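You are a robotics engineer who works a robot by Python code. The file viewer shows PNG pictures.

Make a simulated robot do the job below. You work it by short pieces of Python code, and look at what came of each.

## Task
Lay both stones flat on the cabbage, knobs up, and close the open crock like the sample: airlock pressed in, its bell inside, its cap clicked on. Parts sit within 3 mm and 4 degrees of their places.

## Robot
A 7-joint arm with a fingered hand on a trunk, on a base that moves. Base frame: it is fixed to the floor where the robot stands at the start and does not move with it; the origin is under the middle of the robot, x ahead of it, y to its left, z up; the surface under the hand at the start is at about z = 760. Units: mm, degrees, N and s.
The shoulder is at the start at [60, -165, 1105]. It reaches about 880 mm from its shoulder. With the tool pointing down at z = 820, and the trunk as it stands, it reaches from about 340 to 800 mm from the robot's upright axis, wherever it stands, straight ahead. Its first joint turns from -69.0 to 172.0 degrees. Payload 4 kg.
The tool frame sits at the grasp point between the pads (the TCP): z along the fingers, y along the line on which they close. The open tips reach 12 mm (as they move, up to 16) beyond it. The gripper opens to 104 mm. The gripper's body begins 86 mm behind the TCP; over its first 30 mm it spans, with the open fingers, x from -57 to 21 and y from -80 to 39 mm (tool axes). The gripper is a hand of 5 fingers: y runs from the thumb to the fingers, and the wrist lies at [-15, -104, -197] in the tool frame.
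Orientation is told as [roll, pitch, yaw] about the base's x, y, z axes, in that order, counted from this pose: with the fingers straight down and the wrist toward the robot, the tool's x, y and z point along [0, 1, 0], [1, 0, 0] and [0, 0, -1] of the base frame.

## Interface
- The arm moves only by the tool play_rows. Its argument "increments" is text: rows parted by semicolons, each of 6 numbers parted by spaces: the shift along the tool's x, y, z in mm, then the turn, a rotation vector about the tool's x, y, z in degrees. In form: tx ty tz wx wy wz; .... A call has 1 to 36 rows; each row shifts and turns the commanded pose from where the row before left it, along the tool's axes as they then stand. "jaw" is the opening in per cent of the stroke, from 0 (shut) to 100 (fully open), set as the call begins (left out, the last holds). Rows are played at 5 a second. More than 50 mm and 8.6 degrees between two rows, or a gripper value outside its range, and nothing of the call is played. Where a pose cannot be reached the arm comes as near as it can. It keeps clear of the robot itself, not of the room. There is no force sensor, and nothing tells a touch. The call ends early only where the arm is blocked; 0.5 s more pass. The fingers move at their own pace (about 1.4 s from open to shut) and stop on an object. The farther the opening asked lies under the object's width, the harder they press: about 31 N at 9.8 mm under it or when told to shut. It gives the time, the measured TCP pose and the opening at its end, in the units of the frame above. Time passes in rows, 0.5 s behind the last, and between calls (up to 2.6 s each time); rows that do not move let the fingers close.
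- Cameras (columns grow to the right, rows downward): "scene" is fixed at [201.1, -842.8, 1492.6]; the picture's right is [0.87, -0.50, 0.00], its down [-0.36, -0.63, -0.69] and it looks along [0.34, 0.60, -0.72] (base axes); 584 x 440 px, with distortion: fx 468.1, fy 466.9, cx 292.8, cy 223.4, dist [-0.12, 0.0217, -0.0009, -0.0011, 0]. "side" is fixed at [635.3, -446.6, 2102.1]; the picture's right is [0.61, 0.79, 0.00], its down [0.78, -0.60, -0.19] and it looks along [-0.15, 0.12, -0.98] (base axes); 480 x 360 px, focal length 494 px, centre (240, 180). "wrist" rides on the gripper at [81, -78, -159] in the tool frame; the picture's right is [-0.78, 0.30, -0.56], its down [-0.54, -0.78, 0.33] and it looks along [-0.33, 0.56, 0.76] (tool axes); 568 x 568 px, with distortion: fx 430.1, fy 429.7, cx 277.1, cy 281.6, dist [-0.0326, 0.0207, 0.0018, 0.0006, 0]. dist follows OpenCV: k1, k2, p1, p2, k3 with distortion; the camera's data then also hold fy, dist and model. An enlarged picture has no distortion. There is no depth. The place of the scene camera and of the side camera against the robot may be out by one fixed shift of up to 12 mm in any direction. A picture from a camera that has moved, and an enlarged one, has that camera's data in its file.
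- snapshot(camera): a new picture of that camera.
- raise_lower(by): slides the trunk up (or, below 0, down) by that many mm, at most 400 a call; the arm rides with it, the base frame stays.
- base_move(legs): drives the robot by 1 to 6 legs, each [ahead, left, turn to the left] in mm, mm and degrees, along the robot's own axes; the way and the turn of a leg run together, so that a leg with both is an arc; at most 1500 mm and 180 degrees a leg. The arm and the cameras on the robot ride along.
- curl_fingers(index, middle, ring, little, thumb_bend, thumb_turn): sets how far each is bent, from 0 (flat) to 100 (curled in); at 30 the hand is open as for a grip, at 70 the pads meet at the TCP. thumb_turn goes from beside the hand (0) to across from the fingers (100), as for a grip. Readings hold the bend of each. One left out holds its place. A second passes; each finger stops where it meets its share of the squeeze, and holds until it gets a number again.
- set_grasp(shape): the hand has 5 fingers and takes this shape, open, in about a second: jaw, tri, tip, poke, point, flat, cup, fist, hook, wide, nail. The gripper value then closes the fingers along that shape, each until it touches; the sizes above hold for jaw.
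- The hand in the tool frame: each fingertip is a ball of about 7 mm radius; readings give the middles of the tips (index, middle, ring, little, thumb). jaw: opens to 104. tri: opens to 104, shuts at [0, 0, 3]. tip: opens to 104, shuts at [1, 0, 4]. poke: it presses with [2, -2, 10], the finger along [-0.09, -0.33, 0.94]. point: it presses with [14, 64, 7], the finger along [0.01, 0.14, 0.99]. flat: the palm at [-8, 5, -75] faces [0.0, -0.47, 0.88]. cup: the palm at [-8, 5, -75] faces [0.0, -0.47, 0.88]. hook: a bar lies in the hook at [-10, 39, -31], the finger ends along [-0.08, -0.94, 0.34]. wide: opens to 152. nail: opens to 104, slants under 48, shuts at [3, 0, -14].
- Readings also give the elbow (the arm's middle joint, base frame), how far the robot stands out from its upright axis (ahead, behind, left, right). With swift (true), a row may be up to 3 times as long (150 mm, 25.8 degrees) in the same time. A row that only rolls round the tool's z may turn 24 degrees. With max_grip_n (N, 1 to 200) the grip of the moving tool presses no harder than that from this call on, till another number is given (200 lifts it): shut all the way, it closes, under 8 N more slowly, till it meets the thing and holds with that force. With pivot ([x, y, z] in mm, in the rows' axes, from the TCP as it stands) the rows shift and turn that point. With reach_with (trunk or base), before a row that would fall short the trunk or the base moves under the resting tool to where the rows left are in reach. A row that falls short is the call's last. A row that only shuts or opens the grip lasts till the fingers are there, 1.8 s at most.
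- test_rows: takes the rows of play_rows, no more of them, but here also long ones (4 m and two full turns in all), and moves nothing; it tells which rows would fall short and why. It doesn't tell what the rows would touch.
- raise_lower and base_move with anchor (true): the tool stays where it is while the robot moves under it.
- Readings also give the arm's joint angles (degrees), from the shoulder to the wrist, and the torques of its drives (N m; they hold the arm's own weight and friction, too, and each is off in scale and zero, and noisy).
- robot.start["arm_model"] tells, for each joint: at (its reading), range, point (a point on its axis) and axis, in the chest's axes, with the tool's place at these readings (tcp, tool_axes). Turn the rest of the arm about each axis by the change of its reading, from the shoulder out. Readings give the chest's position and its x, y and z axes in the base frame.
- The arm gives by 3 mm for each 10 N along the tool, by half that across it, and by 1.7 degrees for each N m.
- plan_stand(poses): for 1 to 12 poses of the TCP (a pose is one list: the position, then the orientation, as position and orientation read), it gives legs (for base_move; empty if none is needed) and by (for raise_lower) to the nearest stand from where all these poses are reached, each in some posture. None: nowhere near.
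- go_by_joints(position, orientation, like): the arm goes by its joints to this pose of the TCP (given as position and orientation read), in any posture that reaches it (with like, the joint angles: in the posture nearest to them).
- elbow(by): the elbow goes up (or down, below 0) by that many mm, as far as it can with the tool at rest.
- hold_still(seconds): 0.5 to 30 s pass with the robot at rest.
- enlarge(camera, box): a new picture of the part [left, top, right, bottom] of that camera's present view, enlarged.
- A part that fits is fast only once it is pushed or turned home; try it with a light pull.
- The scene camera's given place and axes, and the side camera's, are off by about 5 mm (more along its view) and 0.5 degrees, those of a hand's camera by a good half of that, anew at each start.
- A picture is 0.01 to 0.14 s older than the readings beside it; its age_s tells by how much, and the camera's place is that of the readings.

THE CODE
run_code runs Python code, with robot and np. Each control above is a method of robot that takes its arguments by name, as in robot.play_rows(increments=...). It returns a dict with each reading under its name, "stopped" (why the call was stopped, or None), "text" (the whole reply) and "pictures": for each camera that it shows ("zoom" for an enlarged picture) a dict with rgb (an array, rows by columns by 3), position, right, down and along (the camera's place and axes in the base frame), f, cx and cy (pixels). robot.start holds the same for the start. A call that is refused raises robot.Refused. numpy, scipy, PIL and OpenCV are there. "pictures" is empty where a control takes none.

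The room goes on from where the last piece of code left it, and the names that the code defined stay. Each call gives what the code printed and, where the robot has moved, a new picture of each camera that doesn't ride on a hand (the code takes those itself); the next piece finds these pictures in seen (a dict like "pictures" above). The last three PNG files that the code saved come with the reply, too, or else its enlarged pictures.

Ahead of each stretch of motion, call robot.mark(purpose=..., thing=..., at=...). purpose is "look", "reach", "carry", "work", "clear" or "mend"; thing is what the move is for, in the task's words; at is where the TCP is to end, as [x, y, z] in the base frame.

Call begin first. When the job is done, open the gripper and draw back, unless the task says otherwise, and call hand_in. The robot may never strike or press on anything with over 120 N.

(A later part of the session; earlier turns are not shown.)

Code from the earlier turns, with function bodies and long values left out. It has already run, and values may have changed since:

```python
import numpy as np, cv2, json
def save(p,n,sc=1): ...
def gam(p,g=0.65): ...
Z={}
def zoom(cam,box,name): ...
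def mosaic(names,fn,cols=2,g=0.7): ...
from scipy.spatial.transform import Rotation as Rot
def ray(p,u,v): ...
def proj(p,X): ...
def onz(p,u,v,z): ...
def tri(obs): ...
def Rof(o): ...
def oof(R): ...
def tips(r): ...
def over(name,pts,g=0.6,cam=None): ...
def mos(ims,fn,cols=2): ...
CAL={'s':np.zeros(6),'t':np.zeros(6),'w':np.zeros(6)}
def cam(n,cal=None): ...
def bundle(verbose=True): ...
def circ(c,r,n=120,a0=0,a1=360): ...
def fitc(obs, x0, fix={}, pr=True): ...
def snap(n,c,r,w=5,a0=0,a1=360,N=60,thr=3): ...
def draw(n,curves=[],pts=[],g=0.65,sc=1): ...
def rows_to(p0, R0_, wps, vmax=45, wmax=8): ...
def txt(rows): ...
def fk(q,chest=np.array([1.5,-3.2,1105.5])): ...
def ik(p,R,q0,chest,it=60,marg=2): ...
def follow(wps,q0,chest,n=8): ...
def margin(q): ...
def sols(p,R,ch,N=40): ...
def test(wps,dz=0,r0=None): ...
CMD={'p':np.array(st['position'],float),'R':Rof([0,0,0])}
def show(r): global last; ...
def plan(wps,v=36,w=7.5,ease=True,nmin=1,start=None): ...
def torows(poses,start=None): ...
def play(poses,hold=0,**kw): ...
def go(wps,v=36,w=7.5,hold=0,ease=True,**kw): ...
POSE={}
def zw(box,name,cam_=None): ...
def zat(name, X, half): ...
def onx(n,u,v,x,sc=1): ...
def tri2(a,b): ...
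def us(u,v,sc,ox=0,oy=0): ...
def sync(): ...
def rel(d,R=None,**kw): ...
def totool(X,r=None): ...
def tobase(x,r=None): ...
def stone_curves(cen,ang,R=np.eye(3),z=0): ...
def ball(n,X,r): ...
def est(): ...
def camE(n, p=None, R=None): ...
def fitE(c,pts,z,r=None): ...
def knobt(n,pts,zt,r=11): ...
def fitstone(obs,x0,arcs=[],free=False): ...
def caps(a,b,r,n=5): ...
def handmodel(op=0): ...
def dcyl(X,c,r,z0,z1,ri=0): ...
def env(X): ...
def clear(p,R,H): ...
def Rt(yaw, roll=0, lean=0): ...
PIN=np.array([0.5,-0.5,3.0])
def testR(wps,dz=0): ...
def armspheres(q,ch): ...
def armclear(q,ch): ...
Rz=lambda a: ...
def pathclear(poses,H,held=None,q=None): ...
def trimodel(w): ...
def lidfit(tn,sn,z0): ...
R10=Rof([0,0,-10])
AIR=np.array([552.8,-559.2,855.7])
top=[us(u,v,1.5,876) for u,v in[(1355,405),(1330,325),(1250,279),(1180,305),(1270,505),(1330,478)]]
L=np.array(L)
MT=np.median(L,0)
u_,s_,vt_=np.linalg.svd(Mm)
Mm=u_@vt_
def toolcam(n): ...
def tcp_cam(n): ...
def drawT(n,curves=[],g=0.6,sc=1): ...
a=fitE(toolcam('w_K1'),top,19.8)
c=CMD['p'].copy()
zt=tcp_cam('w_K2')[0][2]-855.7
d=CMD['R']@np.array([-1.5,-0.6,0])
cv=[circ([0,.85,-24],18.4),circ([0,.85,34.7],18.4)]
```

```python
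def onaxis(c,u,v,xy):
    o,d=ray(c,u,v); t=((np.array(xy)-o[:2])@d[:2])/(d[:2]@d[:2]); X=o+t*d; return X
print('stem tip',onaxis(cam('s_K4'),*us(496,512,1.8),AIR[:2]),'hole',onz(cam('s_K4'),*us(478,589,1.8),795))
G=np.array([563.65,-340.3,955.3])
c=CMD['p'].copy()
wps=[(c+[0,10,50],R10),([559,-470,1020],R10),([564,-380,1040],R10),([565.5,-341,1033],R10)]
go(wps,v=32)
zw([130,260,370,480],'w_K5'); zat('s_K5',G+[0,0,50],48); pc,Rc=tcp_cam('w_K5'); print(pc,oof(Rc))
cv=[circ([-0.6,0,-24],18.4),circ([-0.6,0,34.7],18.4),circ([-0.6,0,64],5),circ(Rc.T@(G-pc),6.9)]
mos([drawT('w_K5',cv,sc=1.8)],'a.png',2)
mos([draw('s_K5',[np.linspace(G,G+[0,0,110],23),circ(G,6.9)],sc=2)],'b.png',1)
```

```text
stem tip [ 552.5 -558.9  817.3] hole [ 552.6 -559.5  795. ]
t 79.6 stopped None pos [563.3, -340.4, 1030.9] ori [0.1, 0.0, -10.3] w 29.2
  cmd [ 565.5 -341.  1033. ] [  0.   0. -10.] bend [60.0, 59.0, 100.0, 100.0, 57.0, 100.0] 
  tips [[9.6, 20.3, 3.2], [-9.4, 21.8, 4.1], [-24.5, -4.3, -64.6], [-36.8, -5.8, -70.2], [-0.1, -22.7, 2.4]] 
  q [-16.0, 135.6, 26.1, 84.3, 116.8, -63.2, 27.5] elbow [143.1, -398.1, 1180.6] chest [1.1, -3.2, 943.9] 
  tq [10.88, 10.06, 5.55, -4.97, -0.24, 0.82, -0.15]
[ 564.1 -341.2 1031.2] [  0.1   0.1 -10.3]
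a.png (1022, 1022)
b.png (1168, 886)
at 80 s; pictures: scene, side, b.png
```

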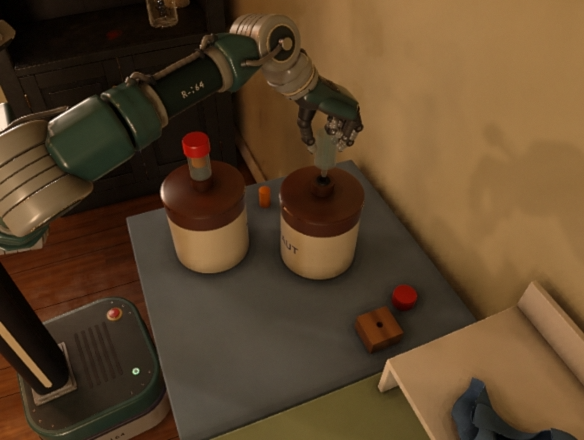

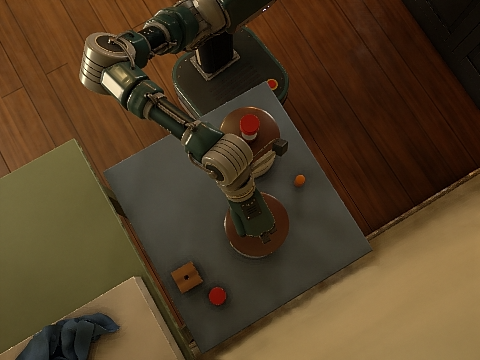

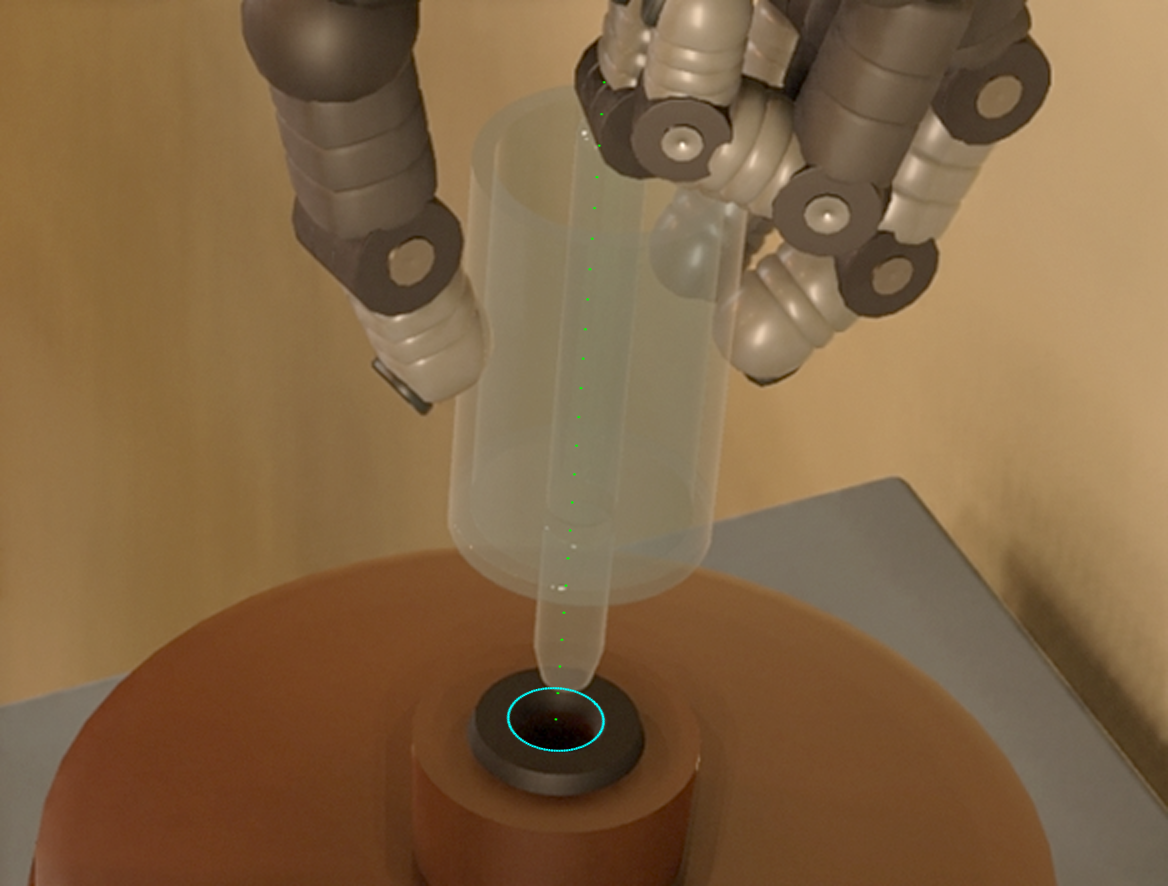

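View /workdir/runs/start0/a.png

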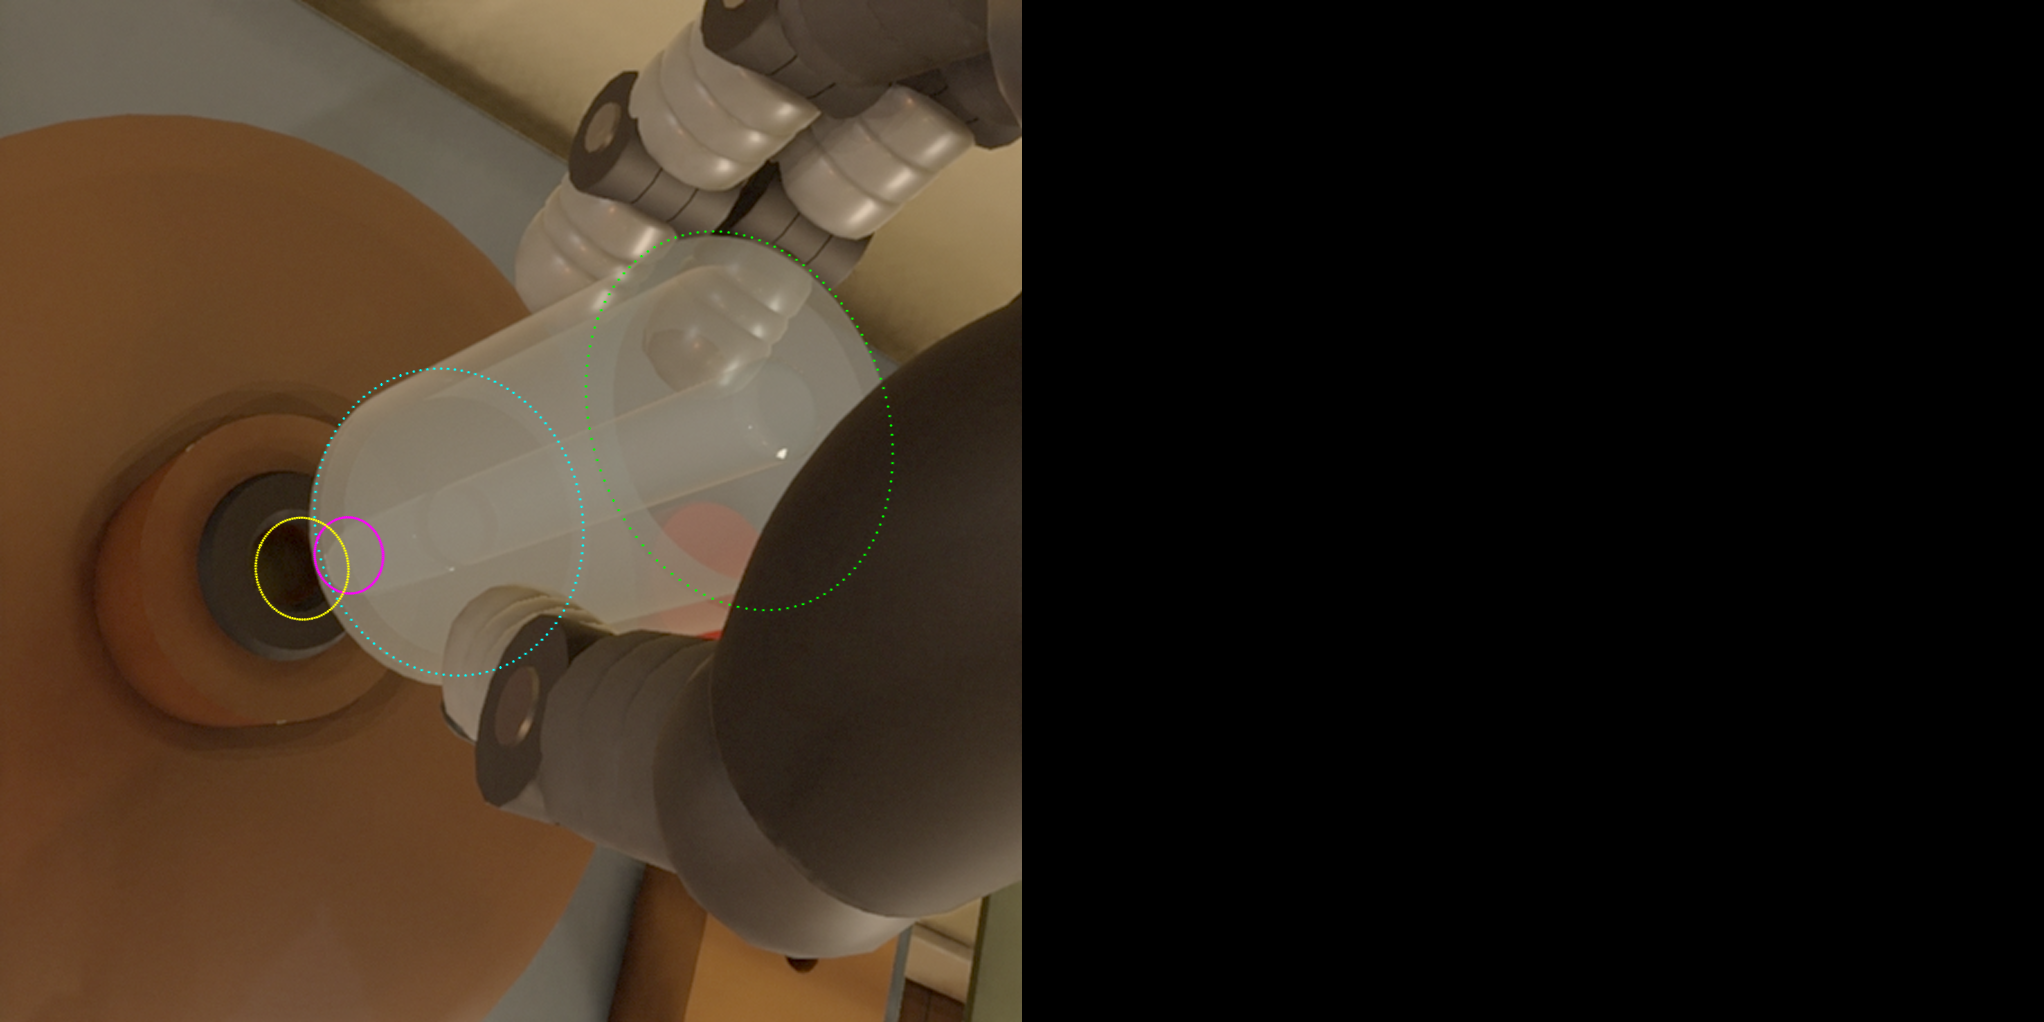

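```python
c=CMD['p'].copy()
play([(c+[1.4,3.4,-3],R10),(c+[1.4,3.4,-7],R10)])
zw([150,320,290,440],'w_K6'); zat('s_K6',G+[0,0,50],48); pc,Rc=tcp_cam('w_K6'); print(pc,oof(Rc))
gt=Rc.T@(G-pc)
cv=[np.linspace([-1.6,-1.2,20],[-1.9,-1.3,gt[2]],15),circ(gt,6.9)]
mos([drawT('w_K6',cv,sc=1.5),draw('s_K6',[np.linspace(G,G+[0,0,110],23),circ(G,6.9)],sc=1.8)],'a.png',2)
```

```text
t 80.2 stopped None pos [562.9, -336.3, 1024.3] ori [0.1, 0.2, -10.3] w 29.4
  cmd [ 566.9 -337.6 1026. ] [  0.   0. -10.] bend [60.0, 59.0, 100.0, 100.0, 57.0, 100.0] 
  tips [[9.6, 20.3, 3.2], [-9.4, 21.8, 4.1], [-24.5, -4.3, -64.6], [-36.8, -5.8, -70.2], [-0.1, -22.7, 2.4]] 
  q [-16.0, 135.6, 25.8, 85.6, 116.3, -62.3, 28.6] elbow [147.9, -397.4, 1179.0] chest [1.0, -3.3, 943.9] 
  tq [11.82, 9.28, 5.28, -4.67, -0.38, 0.79, -0.11]
[ 564.5 -336.  1024.3] [  0.2   0.1 -10.2]
a.png (1051, 852)
at 80 s; pictures: scene, side
```

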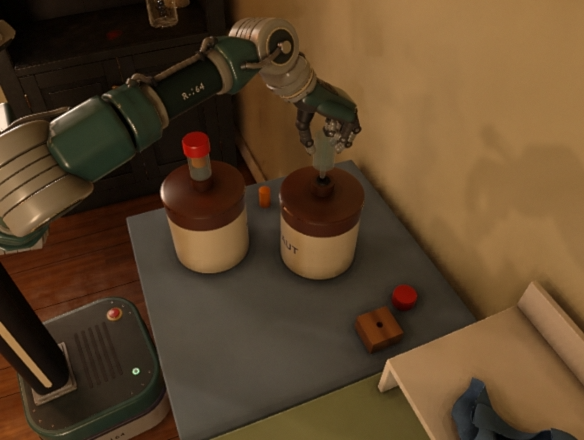

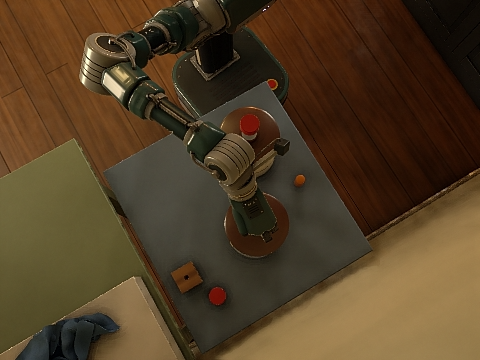

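```python
mos([drawT('w_K6',cv,sc=1.6,g=0.5)],'a.png',1)
mos([draw('s_K6',[np.linspace(G,G+[0,0,110],23),circ(G,6.9)],sc=2)],'b.png',1)
```

```text
a.png (909, 909)
b.png (1168, 886)
at 80 s; pictures: a.png, b.png
```

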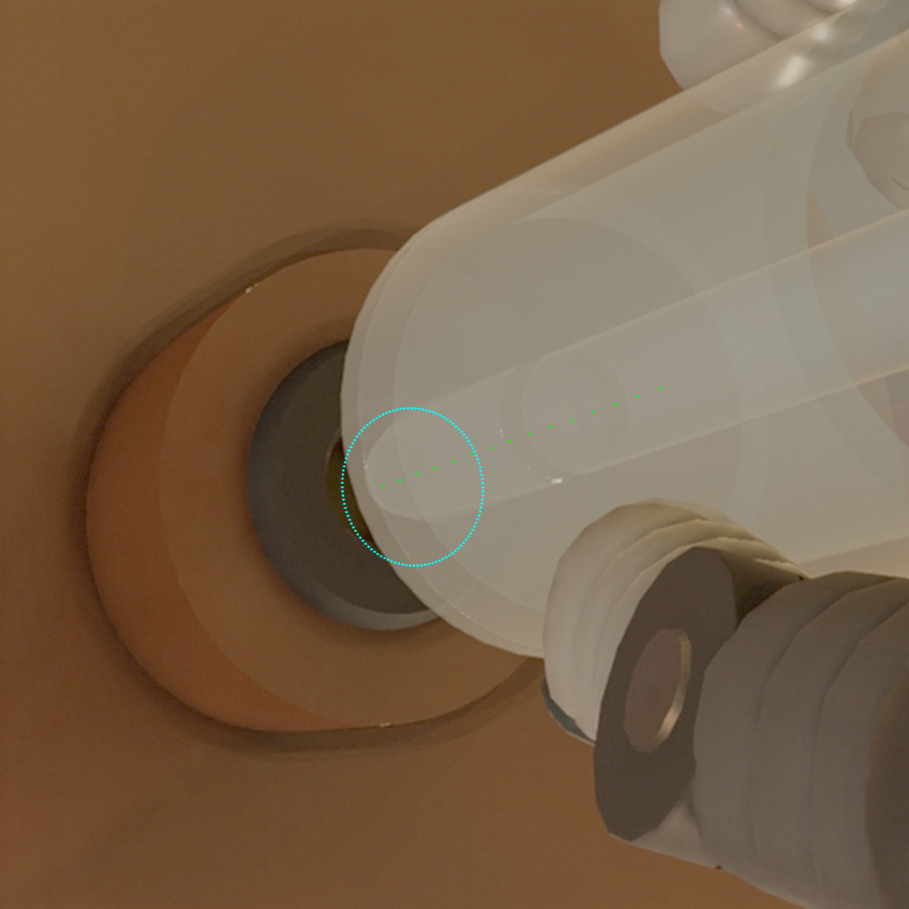

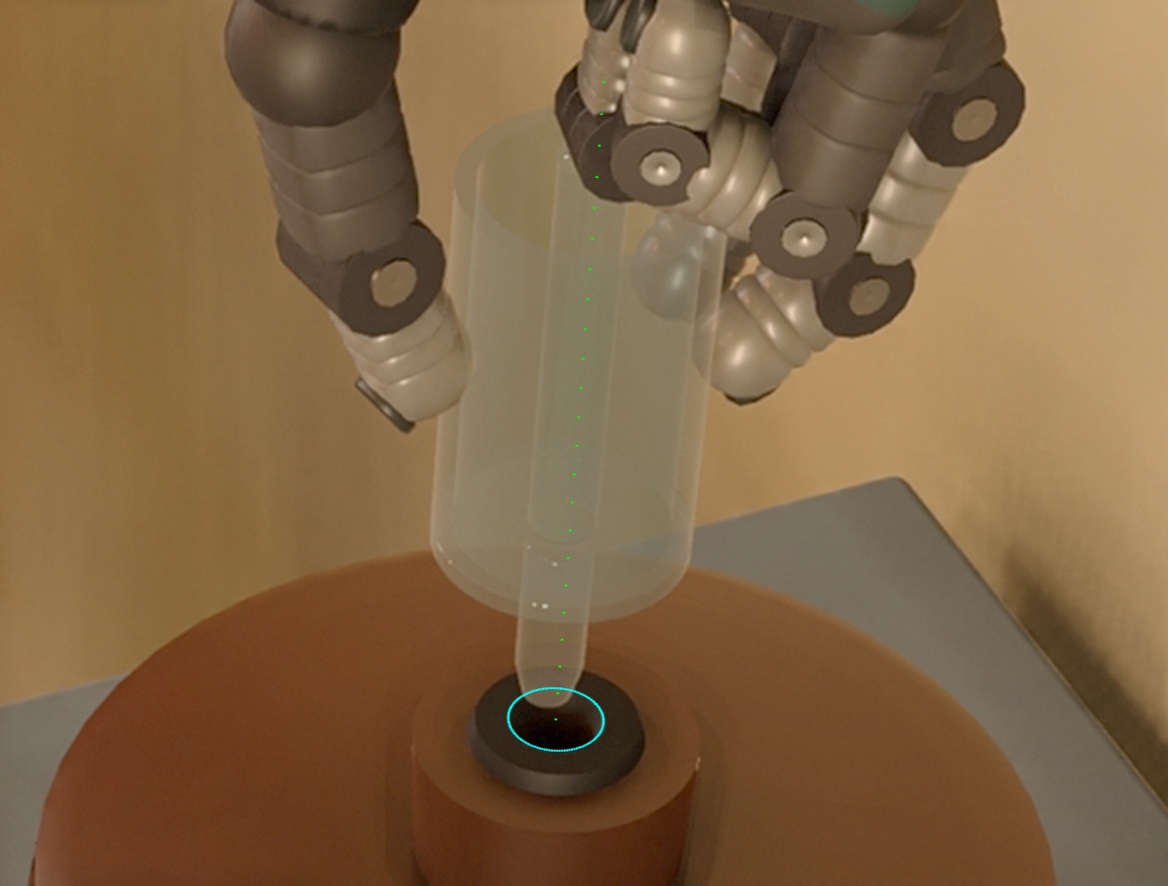

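```python
robot.mark(purpose='work',thing='airlock',at=[565,-337.5,991])
c=CMD['p'].copy(); sh=np.array([1.0,-0.9,0])
play([(c+sh+[0,0,-z],R10) for z in(1.5,5,10,15,20,25,30,34)])
zw([130,260,370,480],'w_K7'); zat('s_K7',G+[0,0,35],48); pc,Rc=tcp_cam('w_K7'); print(pc,oof(Rc))
cvs=[np.linspace(G,G+[0,0,60],13),circ(G+[0,0,0.5],18.4),circ(G+[0,0,60.5],18.4)]
mos([draw('s_K7',cvs,sc=1.8)],'a.png',1)
mos([drawT('w_K7',[circ([-0.6,0,-24],18.4),circ([-0.6,0,34.7],18.4)],sc=1.5)],'b.png',1)
```

```text
t 82.3 stopped None pos [564.8, -337.2, 992.7] ori [0.1, 0.1, -10.3] w 29.2
  cmd [ 567.9 -338.5  992. ] [  0.   0. -10.] bend [60.0, 59.0, 100.0, 100.0, 58.0, 100.0] 
  tips [[9.6, 20.3, 3.2], [-8.9, 21.5, 2.4], [-24.5, -4.3, -64.6], [-36.8, -5.8, -70.2], [0.5, -23.1, 3.2]] 
  q [-16.6, 133.8, 23.9, 89.7, 113.3, -58.5, 31.4] elbow [147.9, -402.6, 1172.5] chest [0.6, -3.0, 944.0] 
  tq [9.99, 8.61, 4.32, -3.95, -0.35, 0.49, -0.22]
[ 564.6 -337.7  991.6] [  0.3  -0.  -10.2]
a.png (1051, 797)
b.png (852, 852)
at 82 s; pictures: scene, side, a.png, b.png
```

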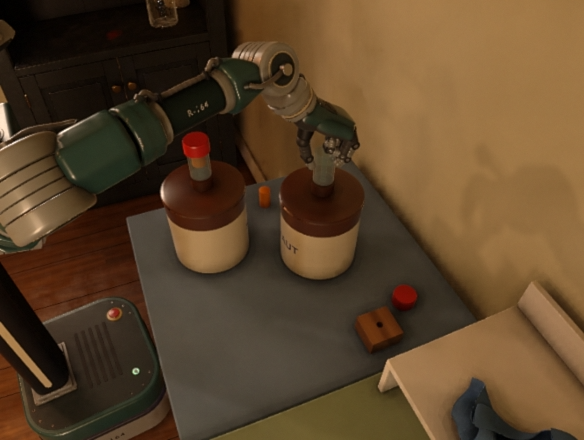

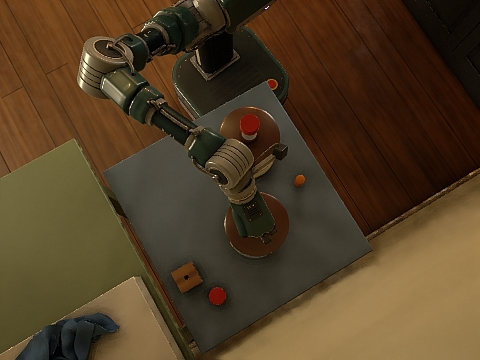

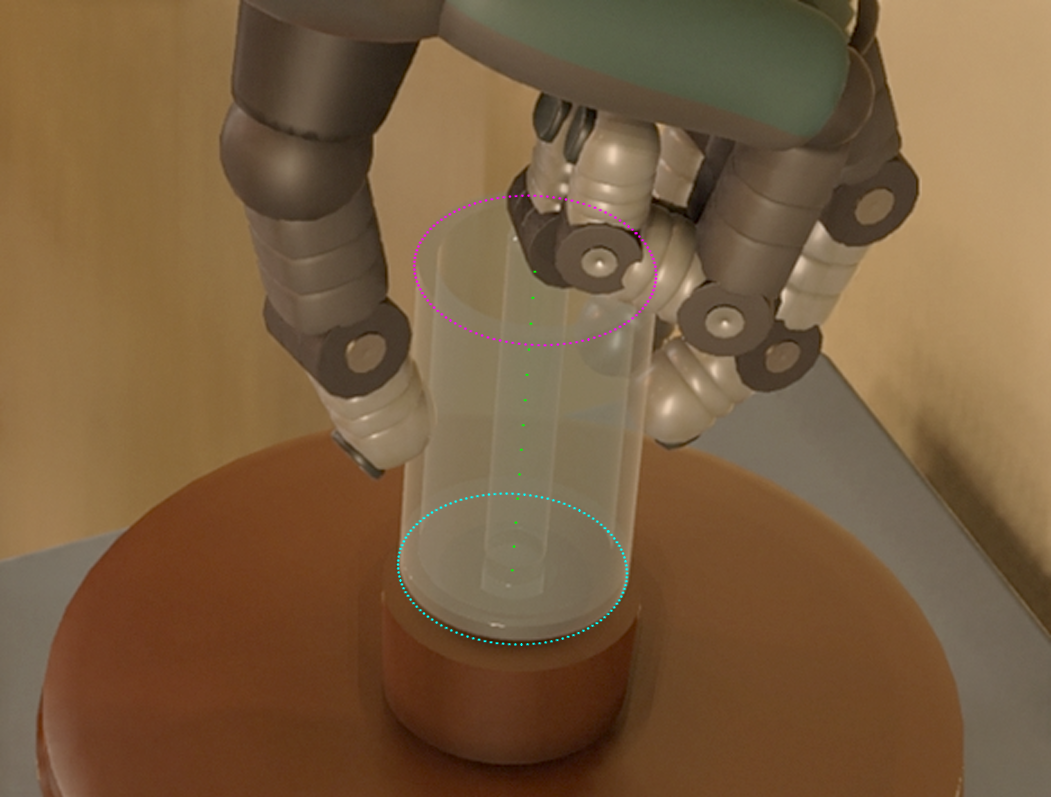

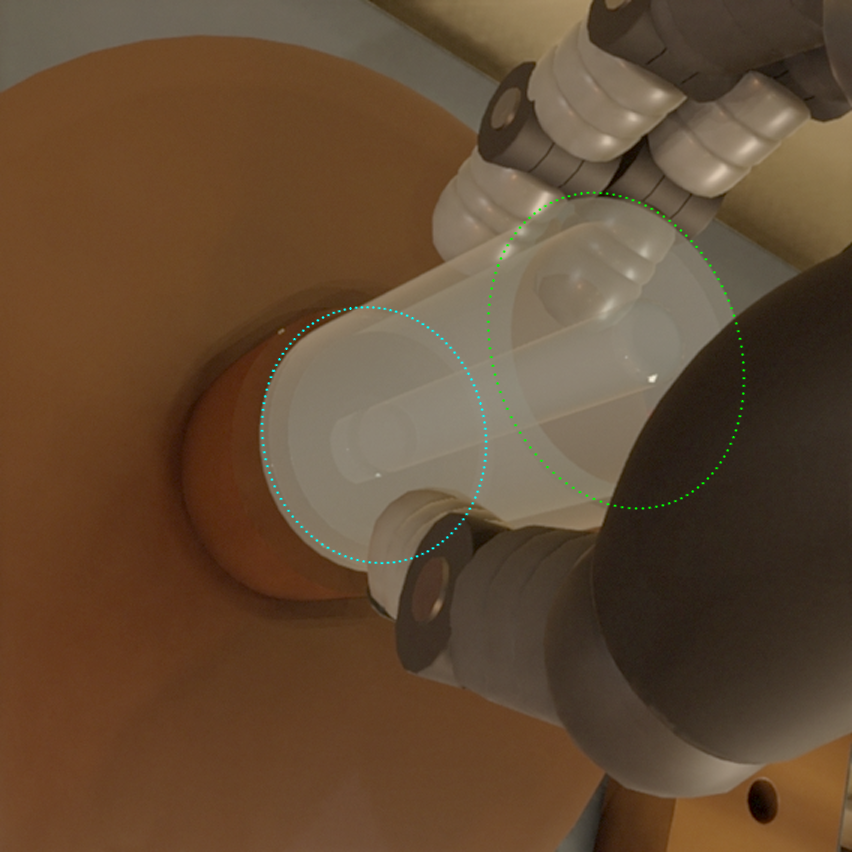

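```python
c=CMD['p'].copy()
play([(c+[0,0,-z],R10) for z in(2.5,5,7)],hold=1)
zw([130,260,370,480],'w_K8'); zat('s_K8',G+[0,0,35],48); pc,Rc=tcp_cam('w_K8'); print(pc,oof(Rc))
zat('s_K8s',[382.7,-222.6,990],48)
GS=np.array([382.7,-222.6,955.3])
mos([draw('s_K8',cvs,sc=1.6),draw('s_K8s',[np.linspace(GS,GS+[0,0,60],13),circ(GS+[0,0,0.5],18.4),circ(GS+[0,0,60.5],18.4)],sc=1.6)],'a.png',2)
mos([drawT('w_K8',[circ([-0.6,0,-24],18.4),circ([-0.6,0,34.7],18.4)],sc=1.5)],'b.png',1)
```

```text
t 83.2 stopped None pos [564.8, -336.6, 989.9] ori [0.2, -0.2, -10.3] w 29.8
  cmd [ 567.9 -338.5  985. ] [  0.   0. -10.] bend [61.0, 60.0, 100.0, 100.0, 58.0, 100.0] 
  tips [[8.9, 19.1, 3.3], [-8.6, 20.2, 2.9], [-24.5, -4.3, -64.6], [-36.8, -5.8, -70.2], [0.5, -23.1, 3.2]] 
  q [-16.8, 133.7, 23.8, 90.0, 112.9, -58.0, 31.7] elbow [147.4, -407.4, 1168.1] chest [0.9, -1.4, 945.7] 
  tq [5.62, 7.69, 2.26, -1.79, 0.18, -0.08, -0.24]
[ 564.7 -337.5  990.3] [  0.1  -0.3 -10.3]
a.png (934, 709)
b.png (852, 852)
at 83 s; pictures: scene, side, a.png, b.png
```

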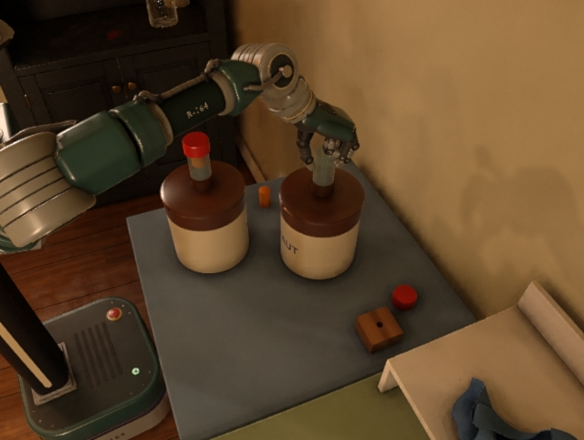

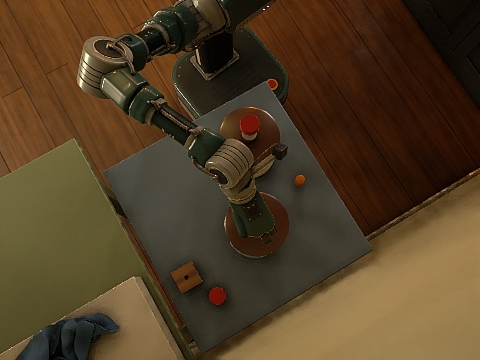

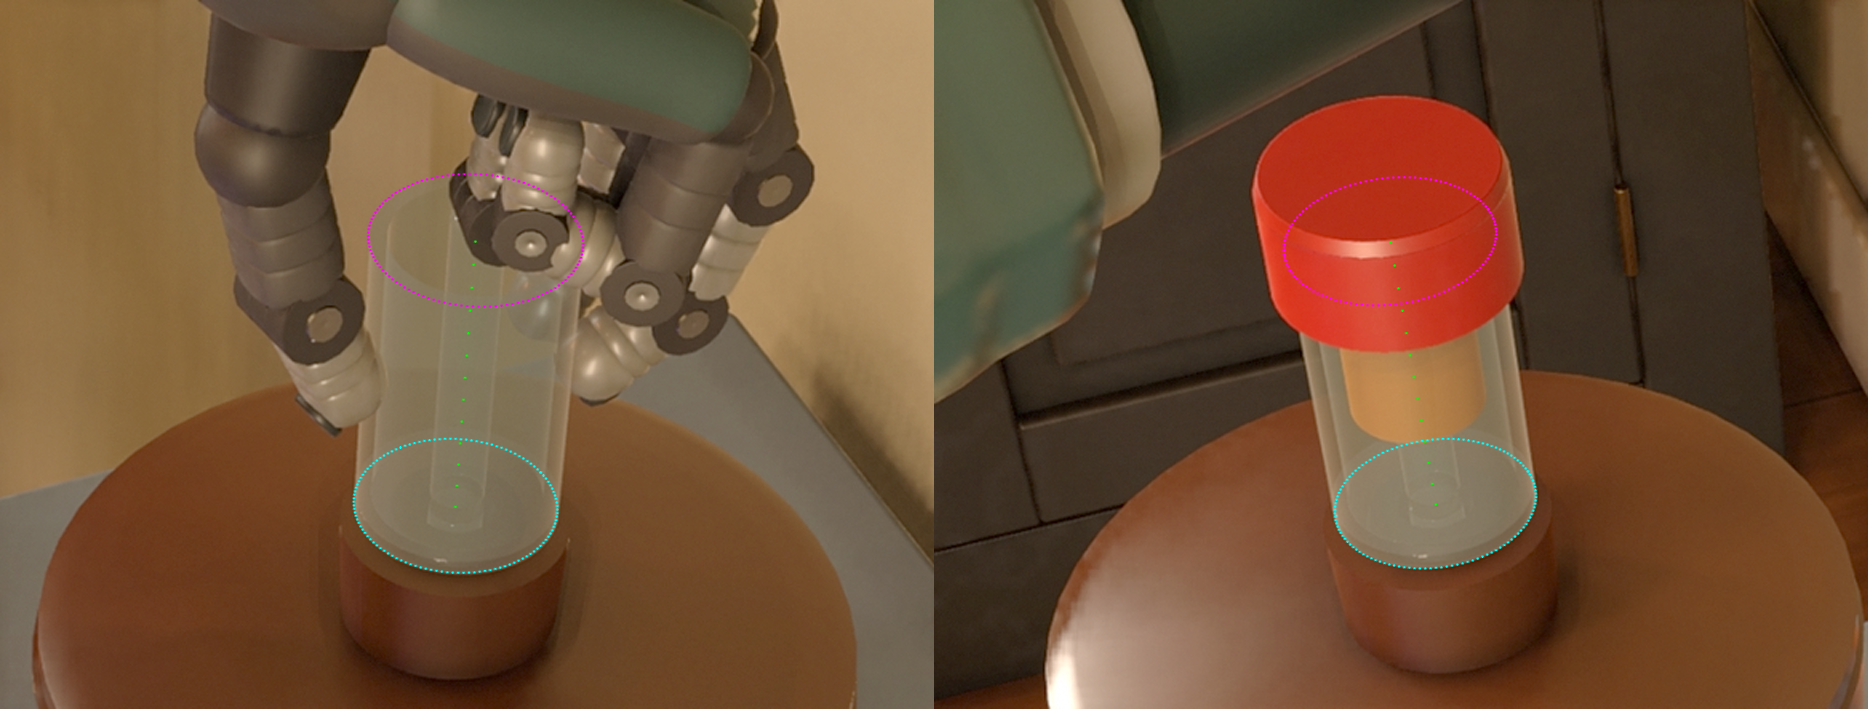

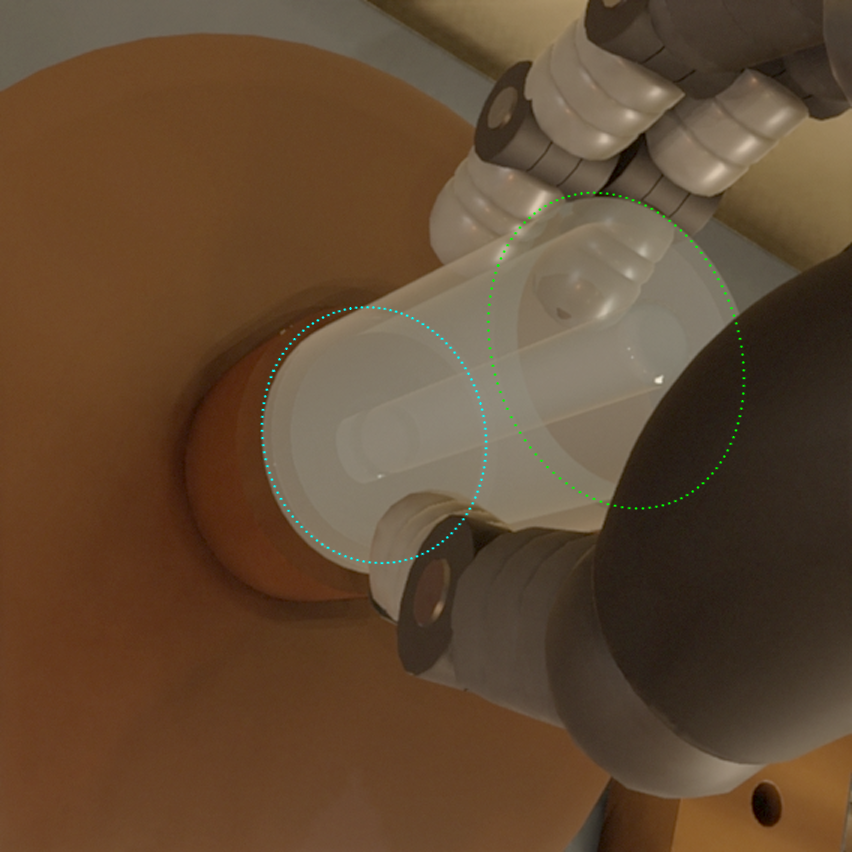

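```python
c=CMD['p'].copy()
play([(c+[0,0,z],R10) for z in(4,8,10.5,12.5)])
zat('s_K9',G+[0,0,35],48); zw([130,260,370,480],'w_K9'); pc,Rc=tcp_cam('w_K9'); print(pc,oof(Rc))
lidc=[circ([563.6,-340.3,925.3],76)]
mos([draw('s_K8',cvs+lidc,sc=1.6),draw('s_K9',cvs+lidc,sc=1.6)],'a.png',2)
```

```text
t 84.5 stopped None pos [564.7, -338.3, 991.7] ori [0.1, 0.3, -10.2] w 29.0
  cmd [ 567.9 -338.5  997.5] [  0.   0. -10.] bend [60.0, 59.0, 100.0, 100.0, 58.0, 100.0] 
  tips [[8.5, 20.3, 3.9], [-7.6, 23.0, 3.8], [-24.5, -4.3, -64.6], [-36.8, -5.8, -70.2], [0.5, -23.1, 3.2]] 
  q [-16.7, 133.9, 24.1, 89.4, 113.4, -58.9, 31.2] elbow [145.1, -403.7, 1171.8] chest [2.5, -3.4, 945.0] 
  tq [13.82, 11.06, 7.67, -6.69, -0.43, 1.34, -0.05]
[ 565.9 -337.8  992.6] [  0.2   0.2 -10.3]
a.png (934, 709)
at 84 s; pictures: scene, side, a.png
```

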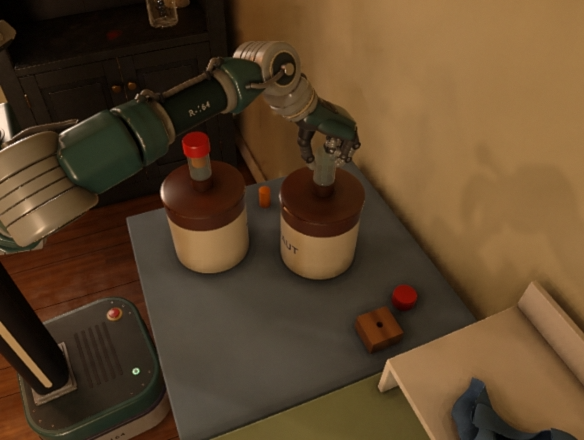

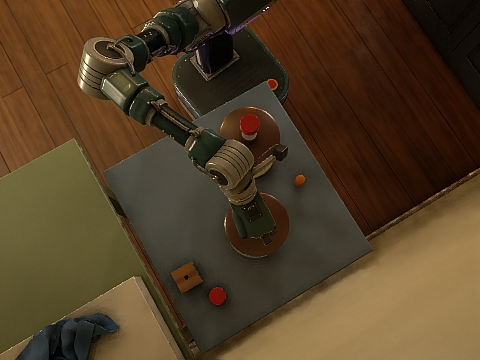

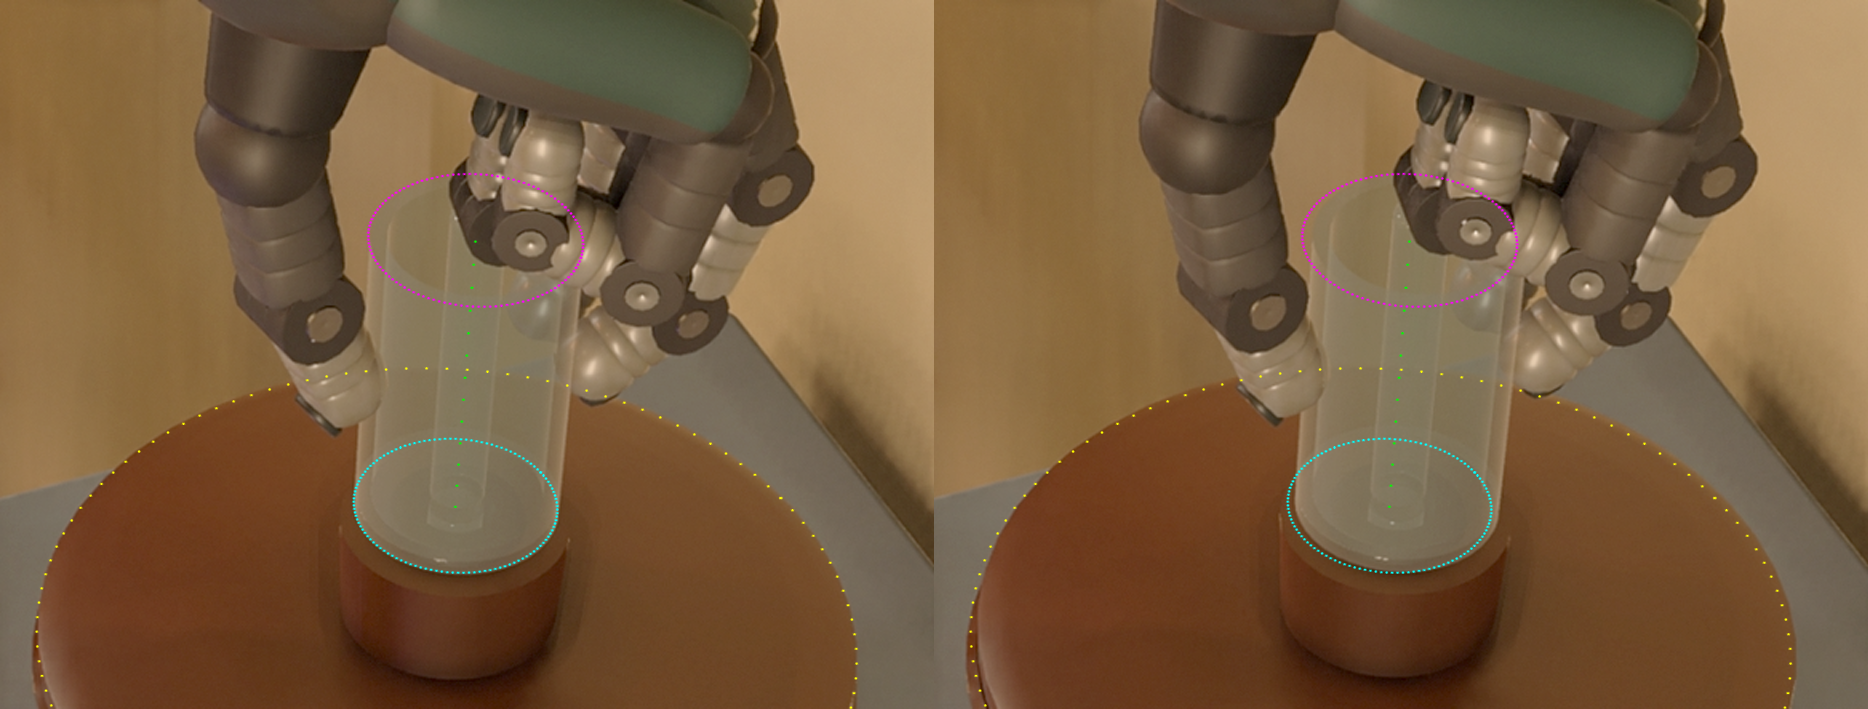

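```python
c=CMD['p'].copy()
play([(c+[-0.8,0,-4],R10),(c+[-1,0,-8],R10),(c+[-0.8,0,-10.5],R10),(c+[-0.8,0,-6],R10)])
robot.mark(purpose='clear',thing='airlock',at=[565,-337,1050])
play([],hold=2,jaw=55)
rel([0,0,58],v=22)
zat('s_K10',G+[0,0,35],48); zw([100,230,370,500],'w_K10'); pc,Rc=tcp_cam('w_K10'); print(pc,oof(Rc))
mos([draw('s_K10',cvs+lidc,sc=1.6),draw('w_K10',cvs+lidc,sc=1.3)],'a.png',2)
```

```text
t 85.7 stopped None pos [564.8, -336.6, 991.2] ori [0.1, -0.1, -10.3] w 29.2
  cmd [ 567.1 -338.5  991.5] [  0.   0. -10.] bend [60.0, 59.0, 100.0, 100.0, 57.0, 100.0] 
  tips [[8.5, 20.3, 3.9], [-8.3, 22.6, 2.6], [-24.5, -4.3, -64.6], [-36.8, -5.8, -70.2], [0.4, -21.6, 2.1]] 
  q [-16.4, 133.7, 23.9, 90.2, 112.9, -58.4, 31.8] elbow [144.3, -404.0, 1169.8] chest [2.1, -3.1, 945.1] 
  tq [10.72, 9.96, 5.16, -3.37, 0.09, 0.26, -0.1]
t 87.4 stopped None pos [562.6, -335.8, 991.3] ori [0.1, 0.1, -10.4] w 56.2
  cmd [ 567.1 -338.5  991.5] [  0.   0. -10.] bend [48.0, 48.0, 95.0, 97.0, 50.0, 100.0] 
  tips [[9.4, 35.9, 4.4], [-8.2, 35.3, 3.9], [-24.6, -7.7, -55.9], [-36.7, -9.1, -62.5], [-0.7, -36.3, 1.9]] 
  q [-16.4, 133.7, 23.9, 90.3, 112.9, -58.5, 31.8] elbow [145.2, -405.4, 1171.4] chest [1.7, -3.0, 945.1] 
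  tq [11.11, 9.78, 5.49, -4.72, -0.34, 0.71, -0.14]
t 88.9 stopped None pos [565.5, -338.9, 1048.1] ori [0.2, 0.1, -10.1] w 56.3
  cmd [ 567.1 -338.5 1049.5] [  0.   0. -10.] bend [48.0, 48.0, 95.0, 96.0, 50.0, 100.0] 
  tips [[9.4, 35.9, 4.4], [-8.2, 35.3, 3.9], [-24.6, -7.7, -55.9], [-36.5, -9.2, -62.1], [-0.7, -36.3, 1.9]] 
  q [-16.6, 136.6, 28.0, 81.4, 117.9, -65.5, 26.2] elbow [147.6, -388.2, 1184.9] chest [1.7, -3.0, 945.1] 
  tq [10.96, 9.19, 5.15, -4.66, -0.33, 0.77, -0.14]
[ 564.4 -339.1 1048.4] [  0.1   0.1 -10.2]
a.png (934, 738)
at 89 s; pictures: scene, side, a.png
```

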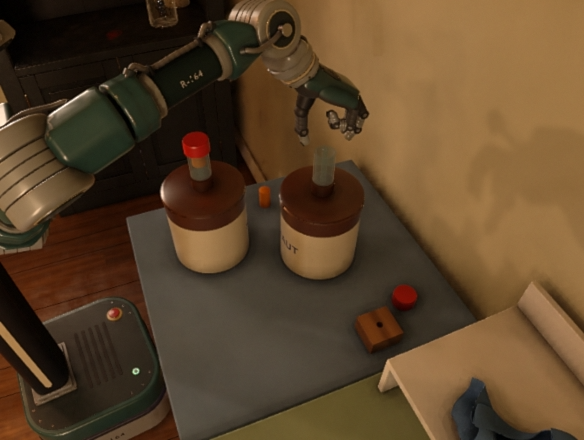

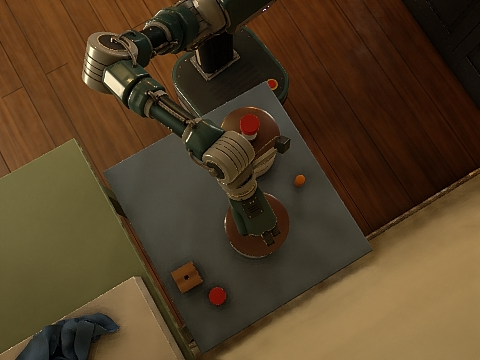

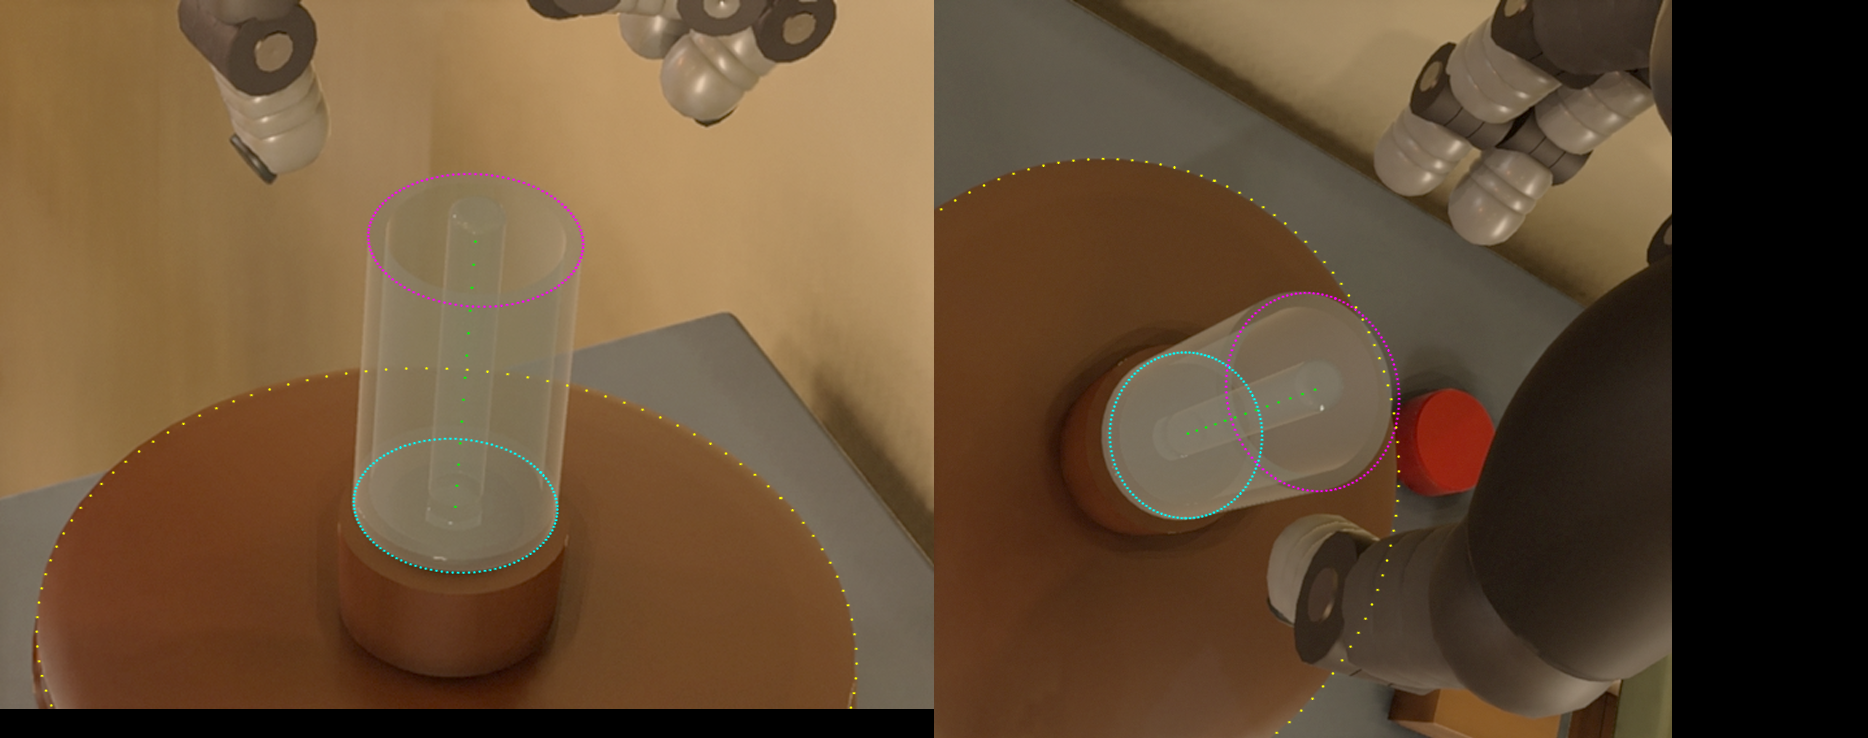

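```python
EXTRA={'lid':([563.6,-340.3],21,920,955),'lock':([563.6,-340.3],19,950,1022),'stand':([552.6,-559],42,760,796)}
BELL=np.array([534.3,-165.2,805.0])
HB=handmodel(14)
for yaw in(-60,-50,-40,-30,-20):
  for roll,lean in[(0,4),(10,4),(20,4),(10,0)]:
    R=Rt(yaw,roll,lean); p=BELL-[0,0,5.5]-R@PIN
    wps=[([550,-230,1040],Rt(yaw*.7,roll*.7,lean)),(p+[0,0,120],R),(p,R)]
    print(yaw,roll,lean,testR(wps)[:60],end=' '); pathclear(plan(wps,v=60,w=12),HB)
```

```text
-60 0 4 ok {'hand crock': 55.6, 'arm sample': -40.6, 'hand sample': 27.8, 'hand lock': 19.8} q [ -63.  145.   64.  109.   76. -100.  128.] elbow [ 319. -347. 1071.]
-60 10 4 row 4, 5, 6 (row 4: joint 2, 6 at its end (1 is at the shoul {'hand crock': 58.8, 'arm sample': -41.3, 'hand sample': 45.1, 'hand lock': 19.6} q [ -64.  145.   66.  105.   79. -105.  119.] elbow [ 323. -344. 1066.]
-60 20 4 row 3, 4, 5, 6 (row 3: joint 2, 6 at its end (1 is at the sh {'arm sample': -39.2, 'hand sample': 54.8, 'hand lock': 19.4} q [ -64.  145.   65.  103.   81. -108.  112.] elbow [ 323. -345. 1066.]
-60 10 0 row 4 (row 4: joint 2, 6 at its end (1 is at the shoulder);  {'hand crock': 56.3, 'arm sample': -38.2, 'hand sample': 45.9, 'hand lock': 19.3} q [ -64.  145.   66.  103.   82. -103.  118.] elbow [ 323. -344. 1066.]
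-50 0 4 ok {'hand crock': 56.1, 'arm sample': -22.6, 'hand sample': 23.0, 'hand lock': 21.0} q [-54. 145.  54. 113.  76. -88. 122.] elbow [ 299. -346. 1106.]
-50 10 4 ok {'arm sample': -43.1, 'hand sample': 42.3, 'hand lock': 20.7} q [ -64.  145.   66.  107.   75. -101.  113.] elbow [ 323. -345. 1066.]
-50 20 4 row 4, 5, 6 (row 4: joint 2, 6 at its end (1 is at the shoul {'arm sample': -42.0, 'hand sample': 56.0, 'hand lock': 19.8} q [ -64.  145.   65.  105.   77. -105.  105.] elbow [ 323. -345. 1066.]
-50 10 0 ok {'hand crock': 58.0, 'arm sample': -40.4, 'hand sample': 44.0, 'hand lock': 20.2} q [ -64.  145.   66.  105.   78. -100.  111.] elbow [ 323. -344. 1066.]
-40 0 4 ok {'hand crock': 52.5, 'arm sample': -22.0, 'hand sample': 14.9, 'hand lock': 22.0} q [-48. 145.  46. 116.  75. -77. 116.] elbow [ 281. -347. 1130.]
-40 10 4 ok {'arm sample': -30.4, 'hand sample': 37.3, 'hand lock': 21.8} q [-59. 145.  59. 111.  74. -93. 107.] elbow [ 311. -346. 1087.]
-40 20 4 row 4, 6 (row 4: joint 2, 6 at its end (1 is at the shoulder {'arm sample': -44.0, 'hand sample': 55.5, 'hand lock': 21.3} q [ -64.  145.   65.  108.   73. -102.   99.] elbow [ 323. -345. 1066.]
-40 10 0 ok {'hand crock': 56.0, 'arm sample': -26.2, 'hand sample': 40.5, 'hand lock': 21.3} q [-58. 145.  59. 108.  78. -91. 104.] elbow [ 309. -348. 1089.]
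-30 0 4 ok {'hand crock': 47.4, 'arm sample': -21.4, 'hand sample': 4.8, 'hand lock': 22.4} q [-42. 145.  39. 119.  73. -66. 110.] elbow [ 263. -349. 1148.]
-30 10 4 ok {'hand crock': 58.6, 'arm sample': -19.5, 'hand sample': 27.1, 'hand lock': 22.3} q [-52. 145.  51. 114.  73. -81. 102.] elbow [ 293. -347. 1115.]
-30 20 4 ok {'arm sample': -46.2, 'hand sample': 49.7, 'hand lock': 22.1} q [-64. 145.  65. 110.  69. -98.  93.] elbow [ 323. -345. 1066.]
-30 10 0 ok {'hand crock': 54.3, 'arm sample': -16.9, 'hand sample': 31.0, 'hand lock': 21.7} q [-51. 145.  51. 112.  78. -80.  98.] elbow [ 292. -347. 1117.]
-20 0 4 ok {'hand crock': 43.8, 'arm sample': -34.1, 'hand sample': -4.2, 'hand lock': 22.8} q [-38. 145.  33. 121.  71. -55. 104.] elbow [ 246. -350. 1162.]
-20 10 4 ok {'hand crock': 57.2, 'arm sample': -21.1, 'hand sample': 15.9, 'hand lock': 22.7} q [-46. 145.  44. 117.  72. -70.  96.] elbow [ 274. -348. 1137.]
-20 20 4 ok {'arm sample': -30.5, 'hand sample': 36.2, 'hand lock': 22.6} q [-56. 145.  56. 114.  69. -87.  89.] elbow [ 306. -346. 1096.]
-20 10 0 ok {'hand crock': 53.9, 'arm sample': -16.7, 'hand sample': 21.0, 'hand lock': 22.2} q [-46. 145.  44. 115.  77. -70.  92.] elbow [ 275. -348. 1136.]
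at 89 s; pictures: scene, side
```

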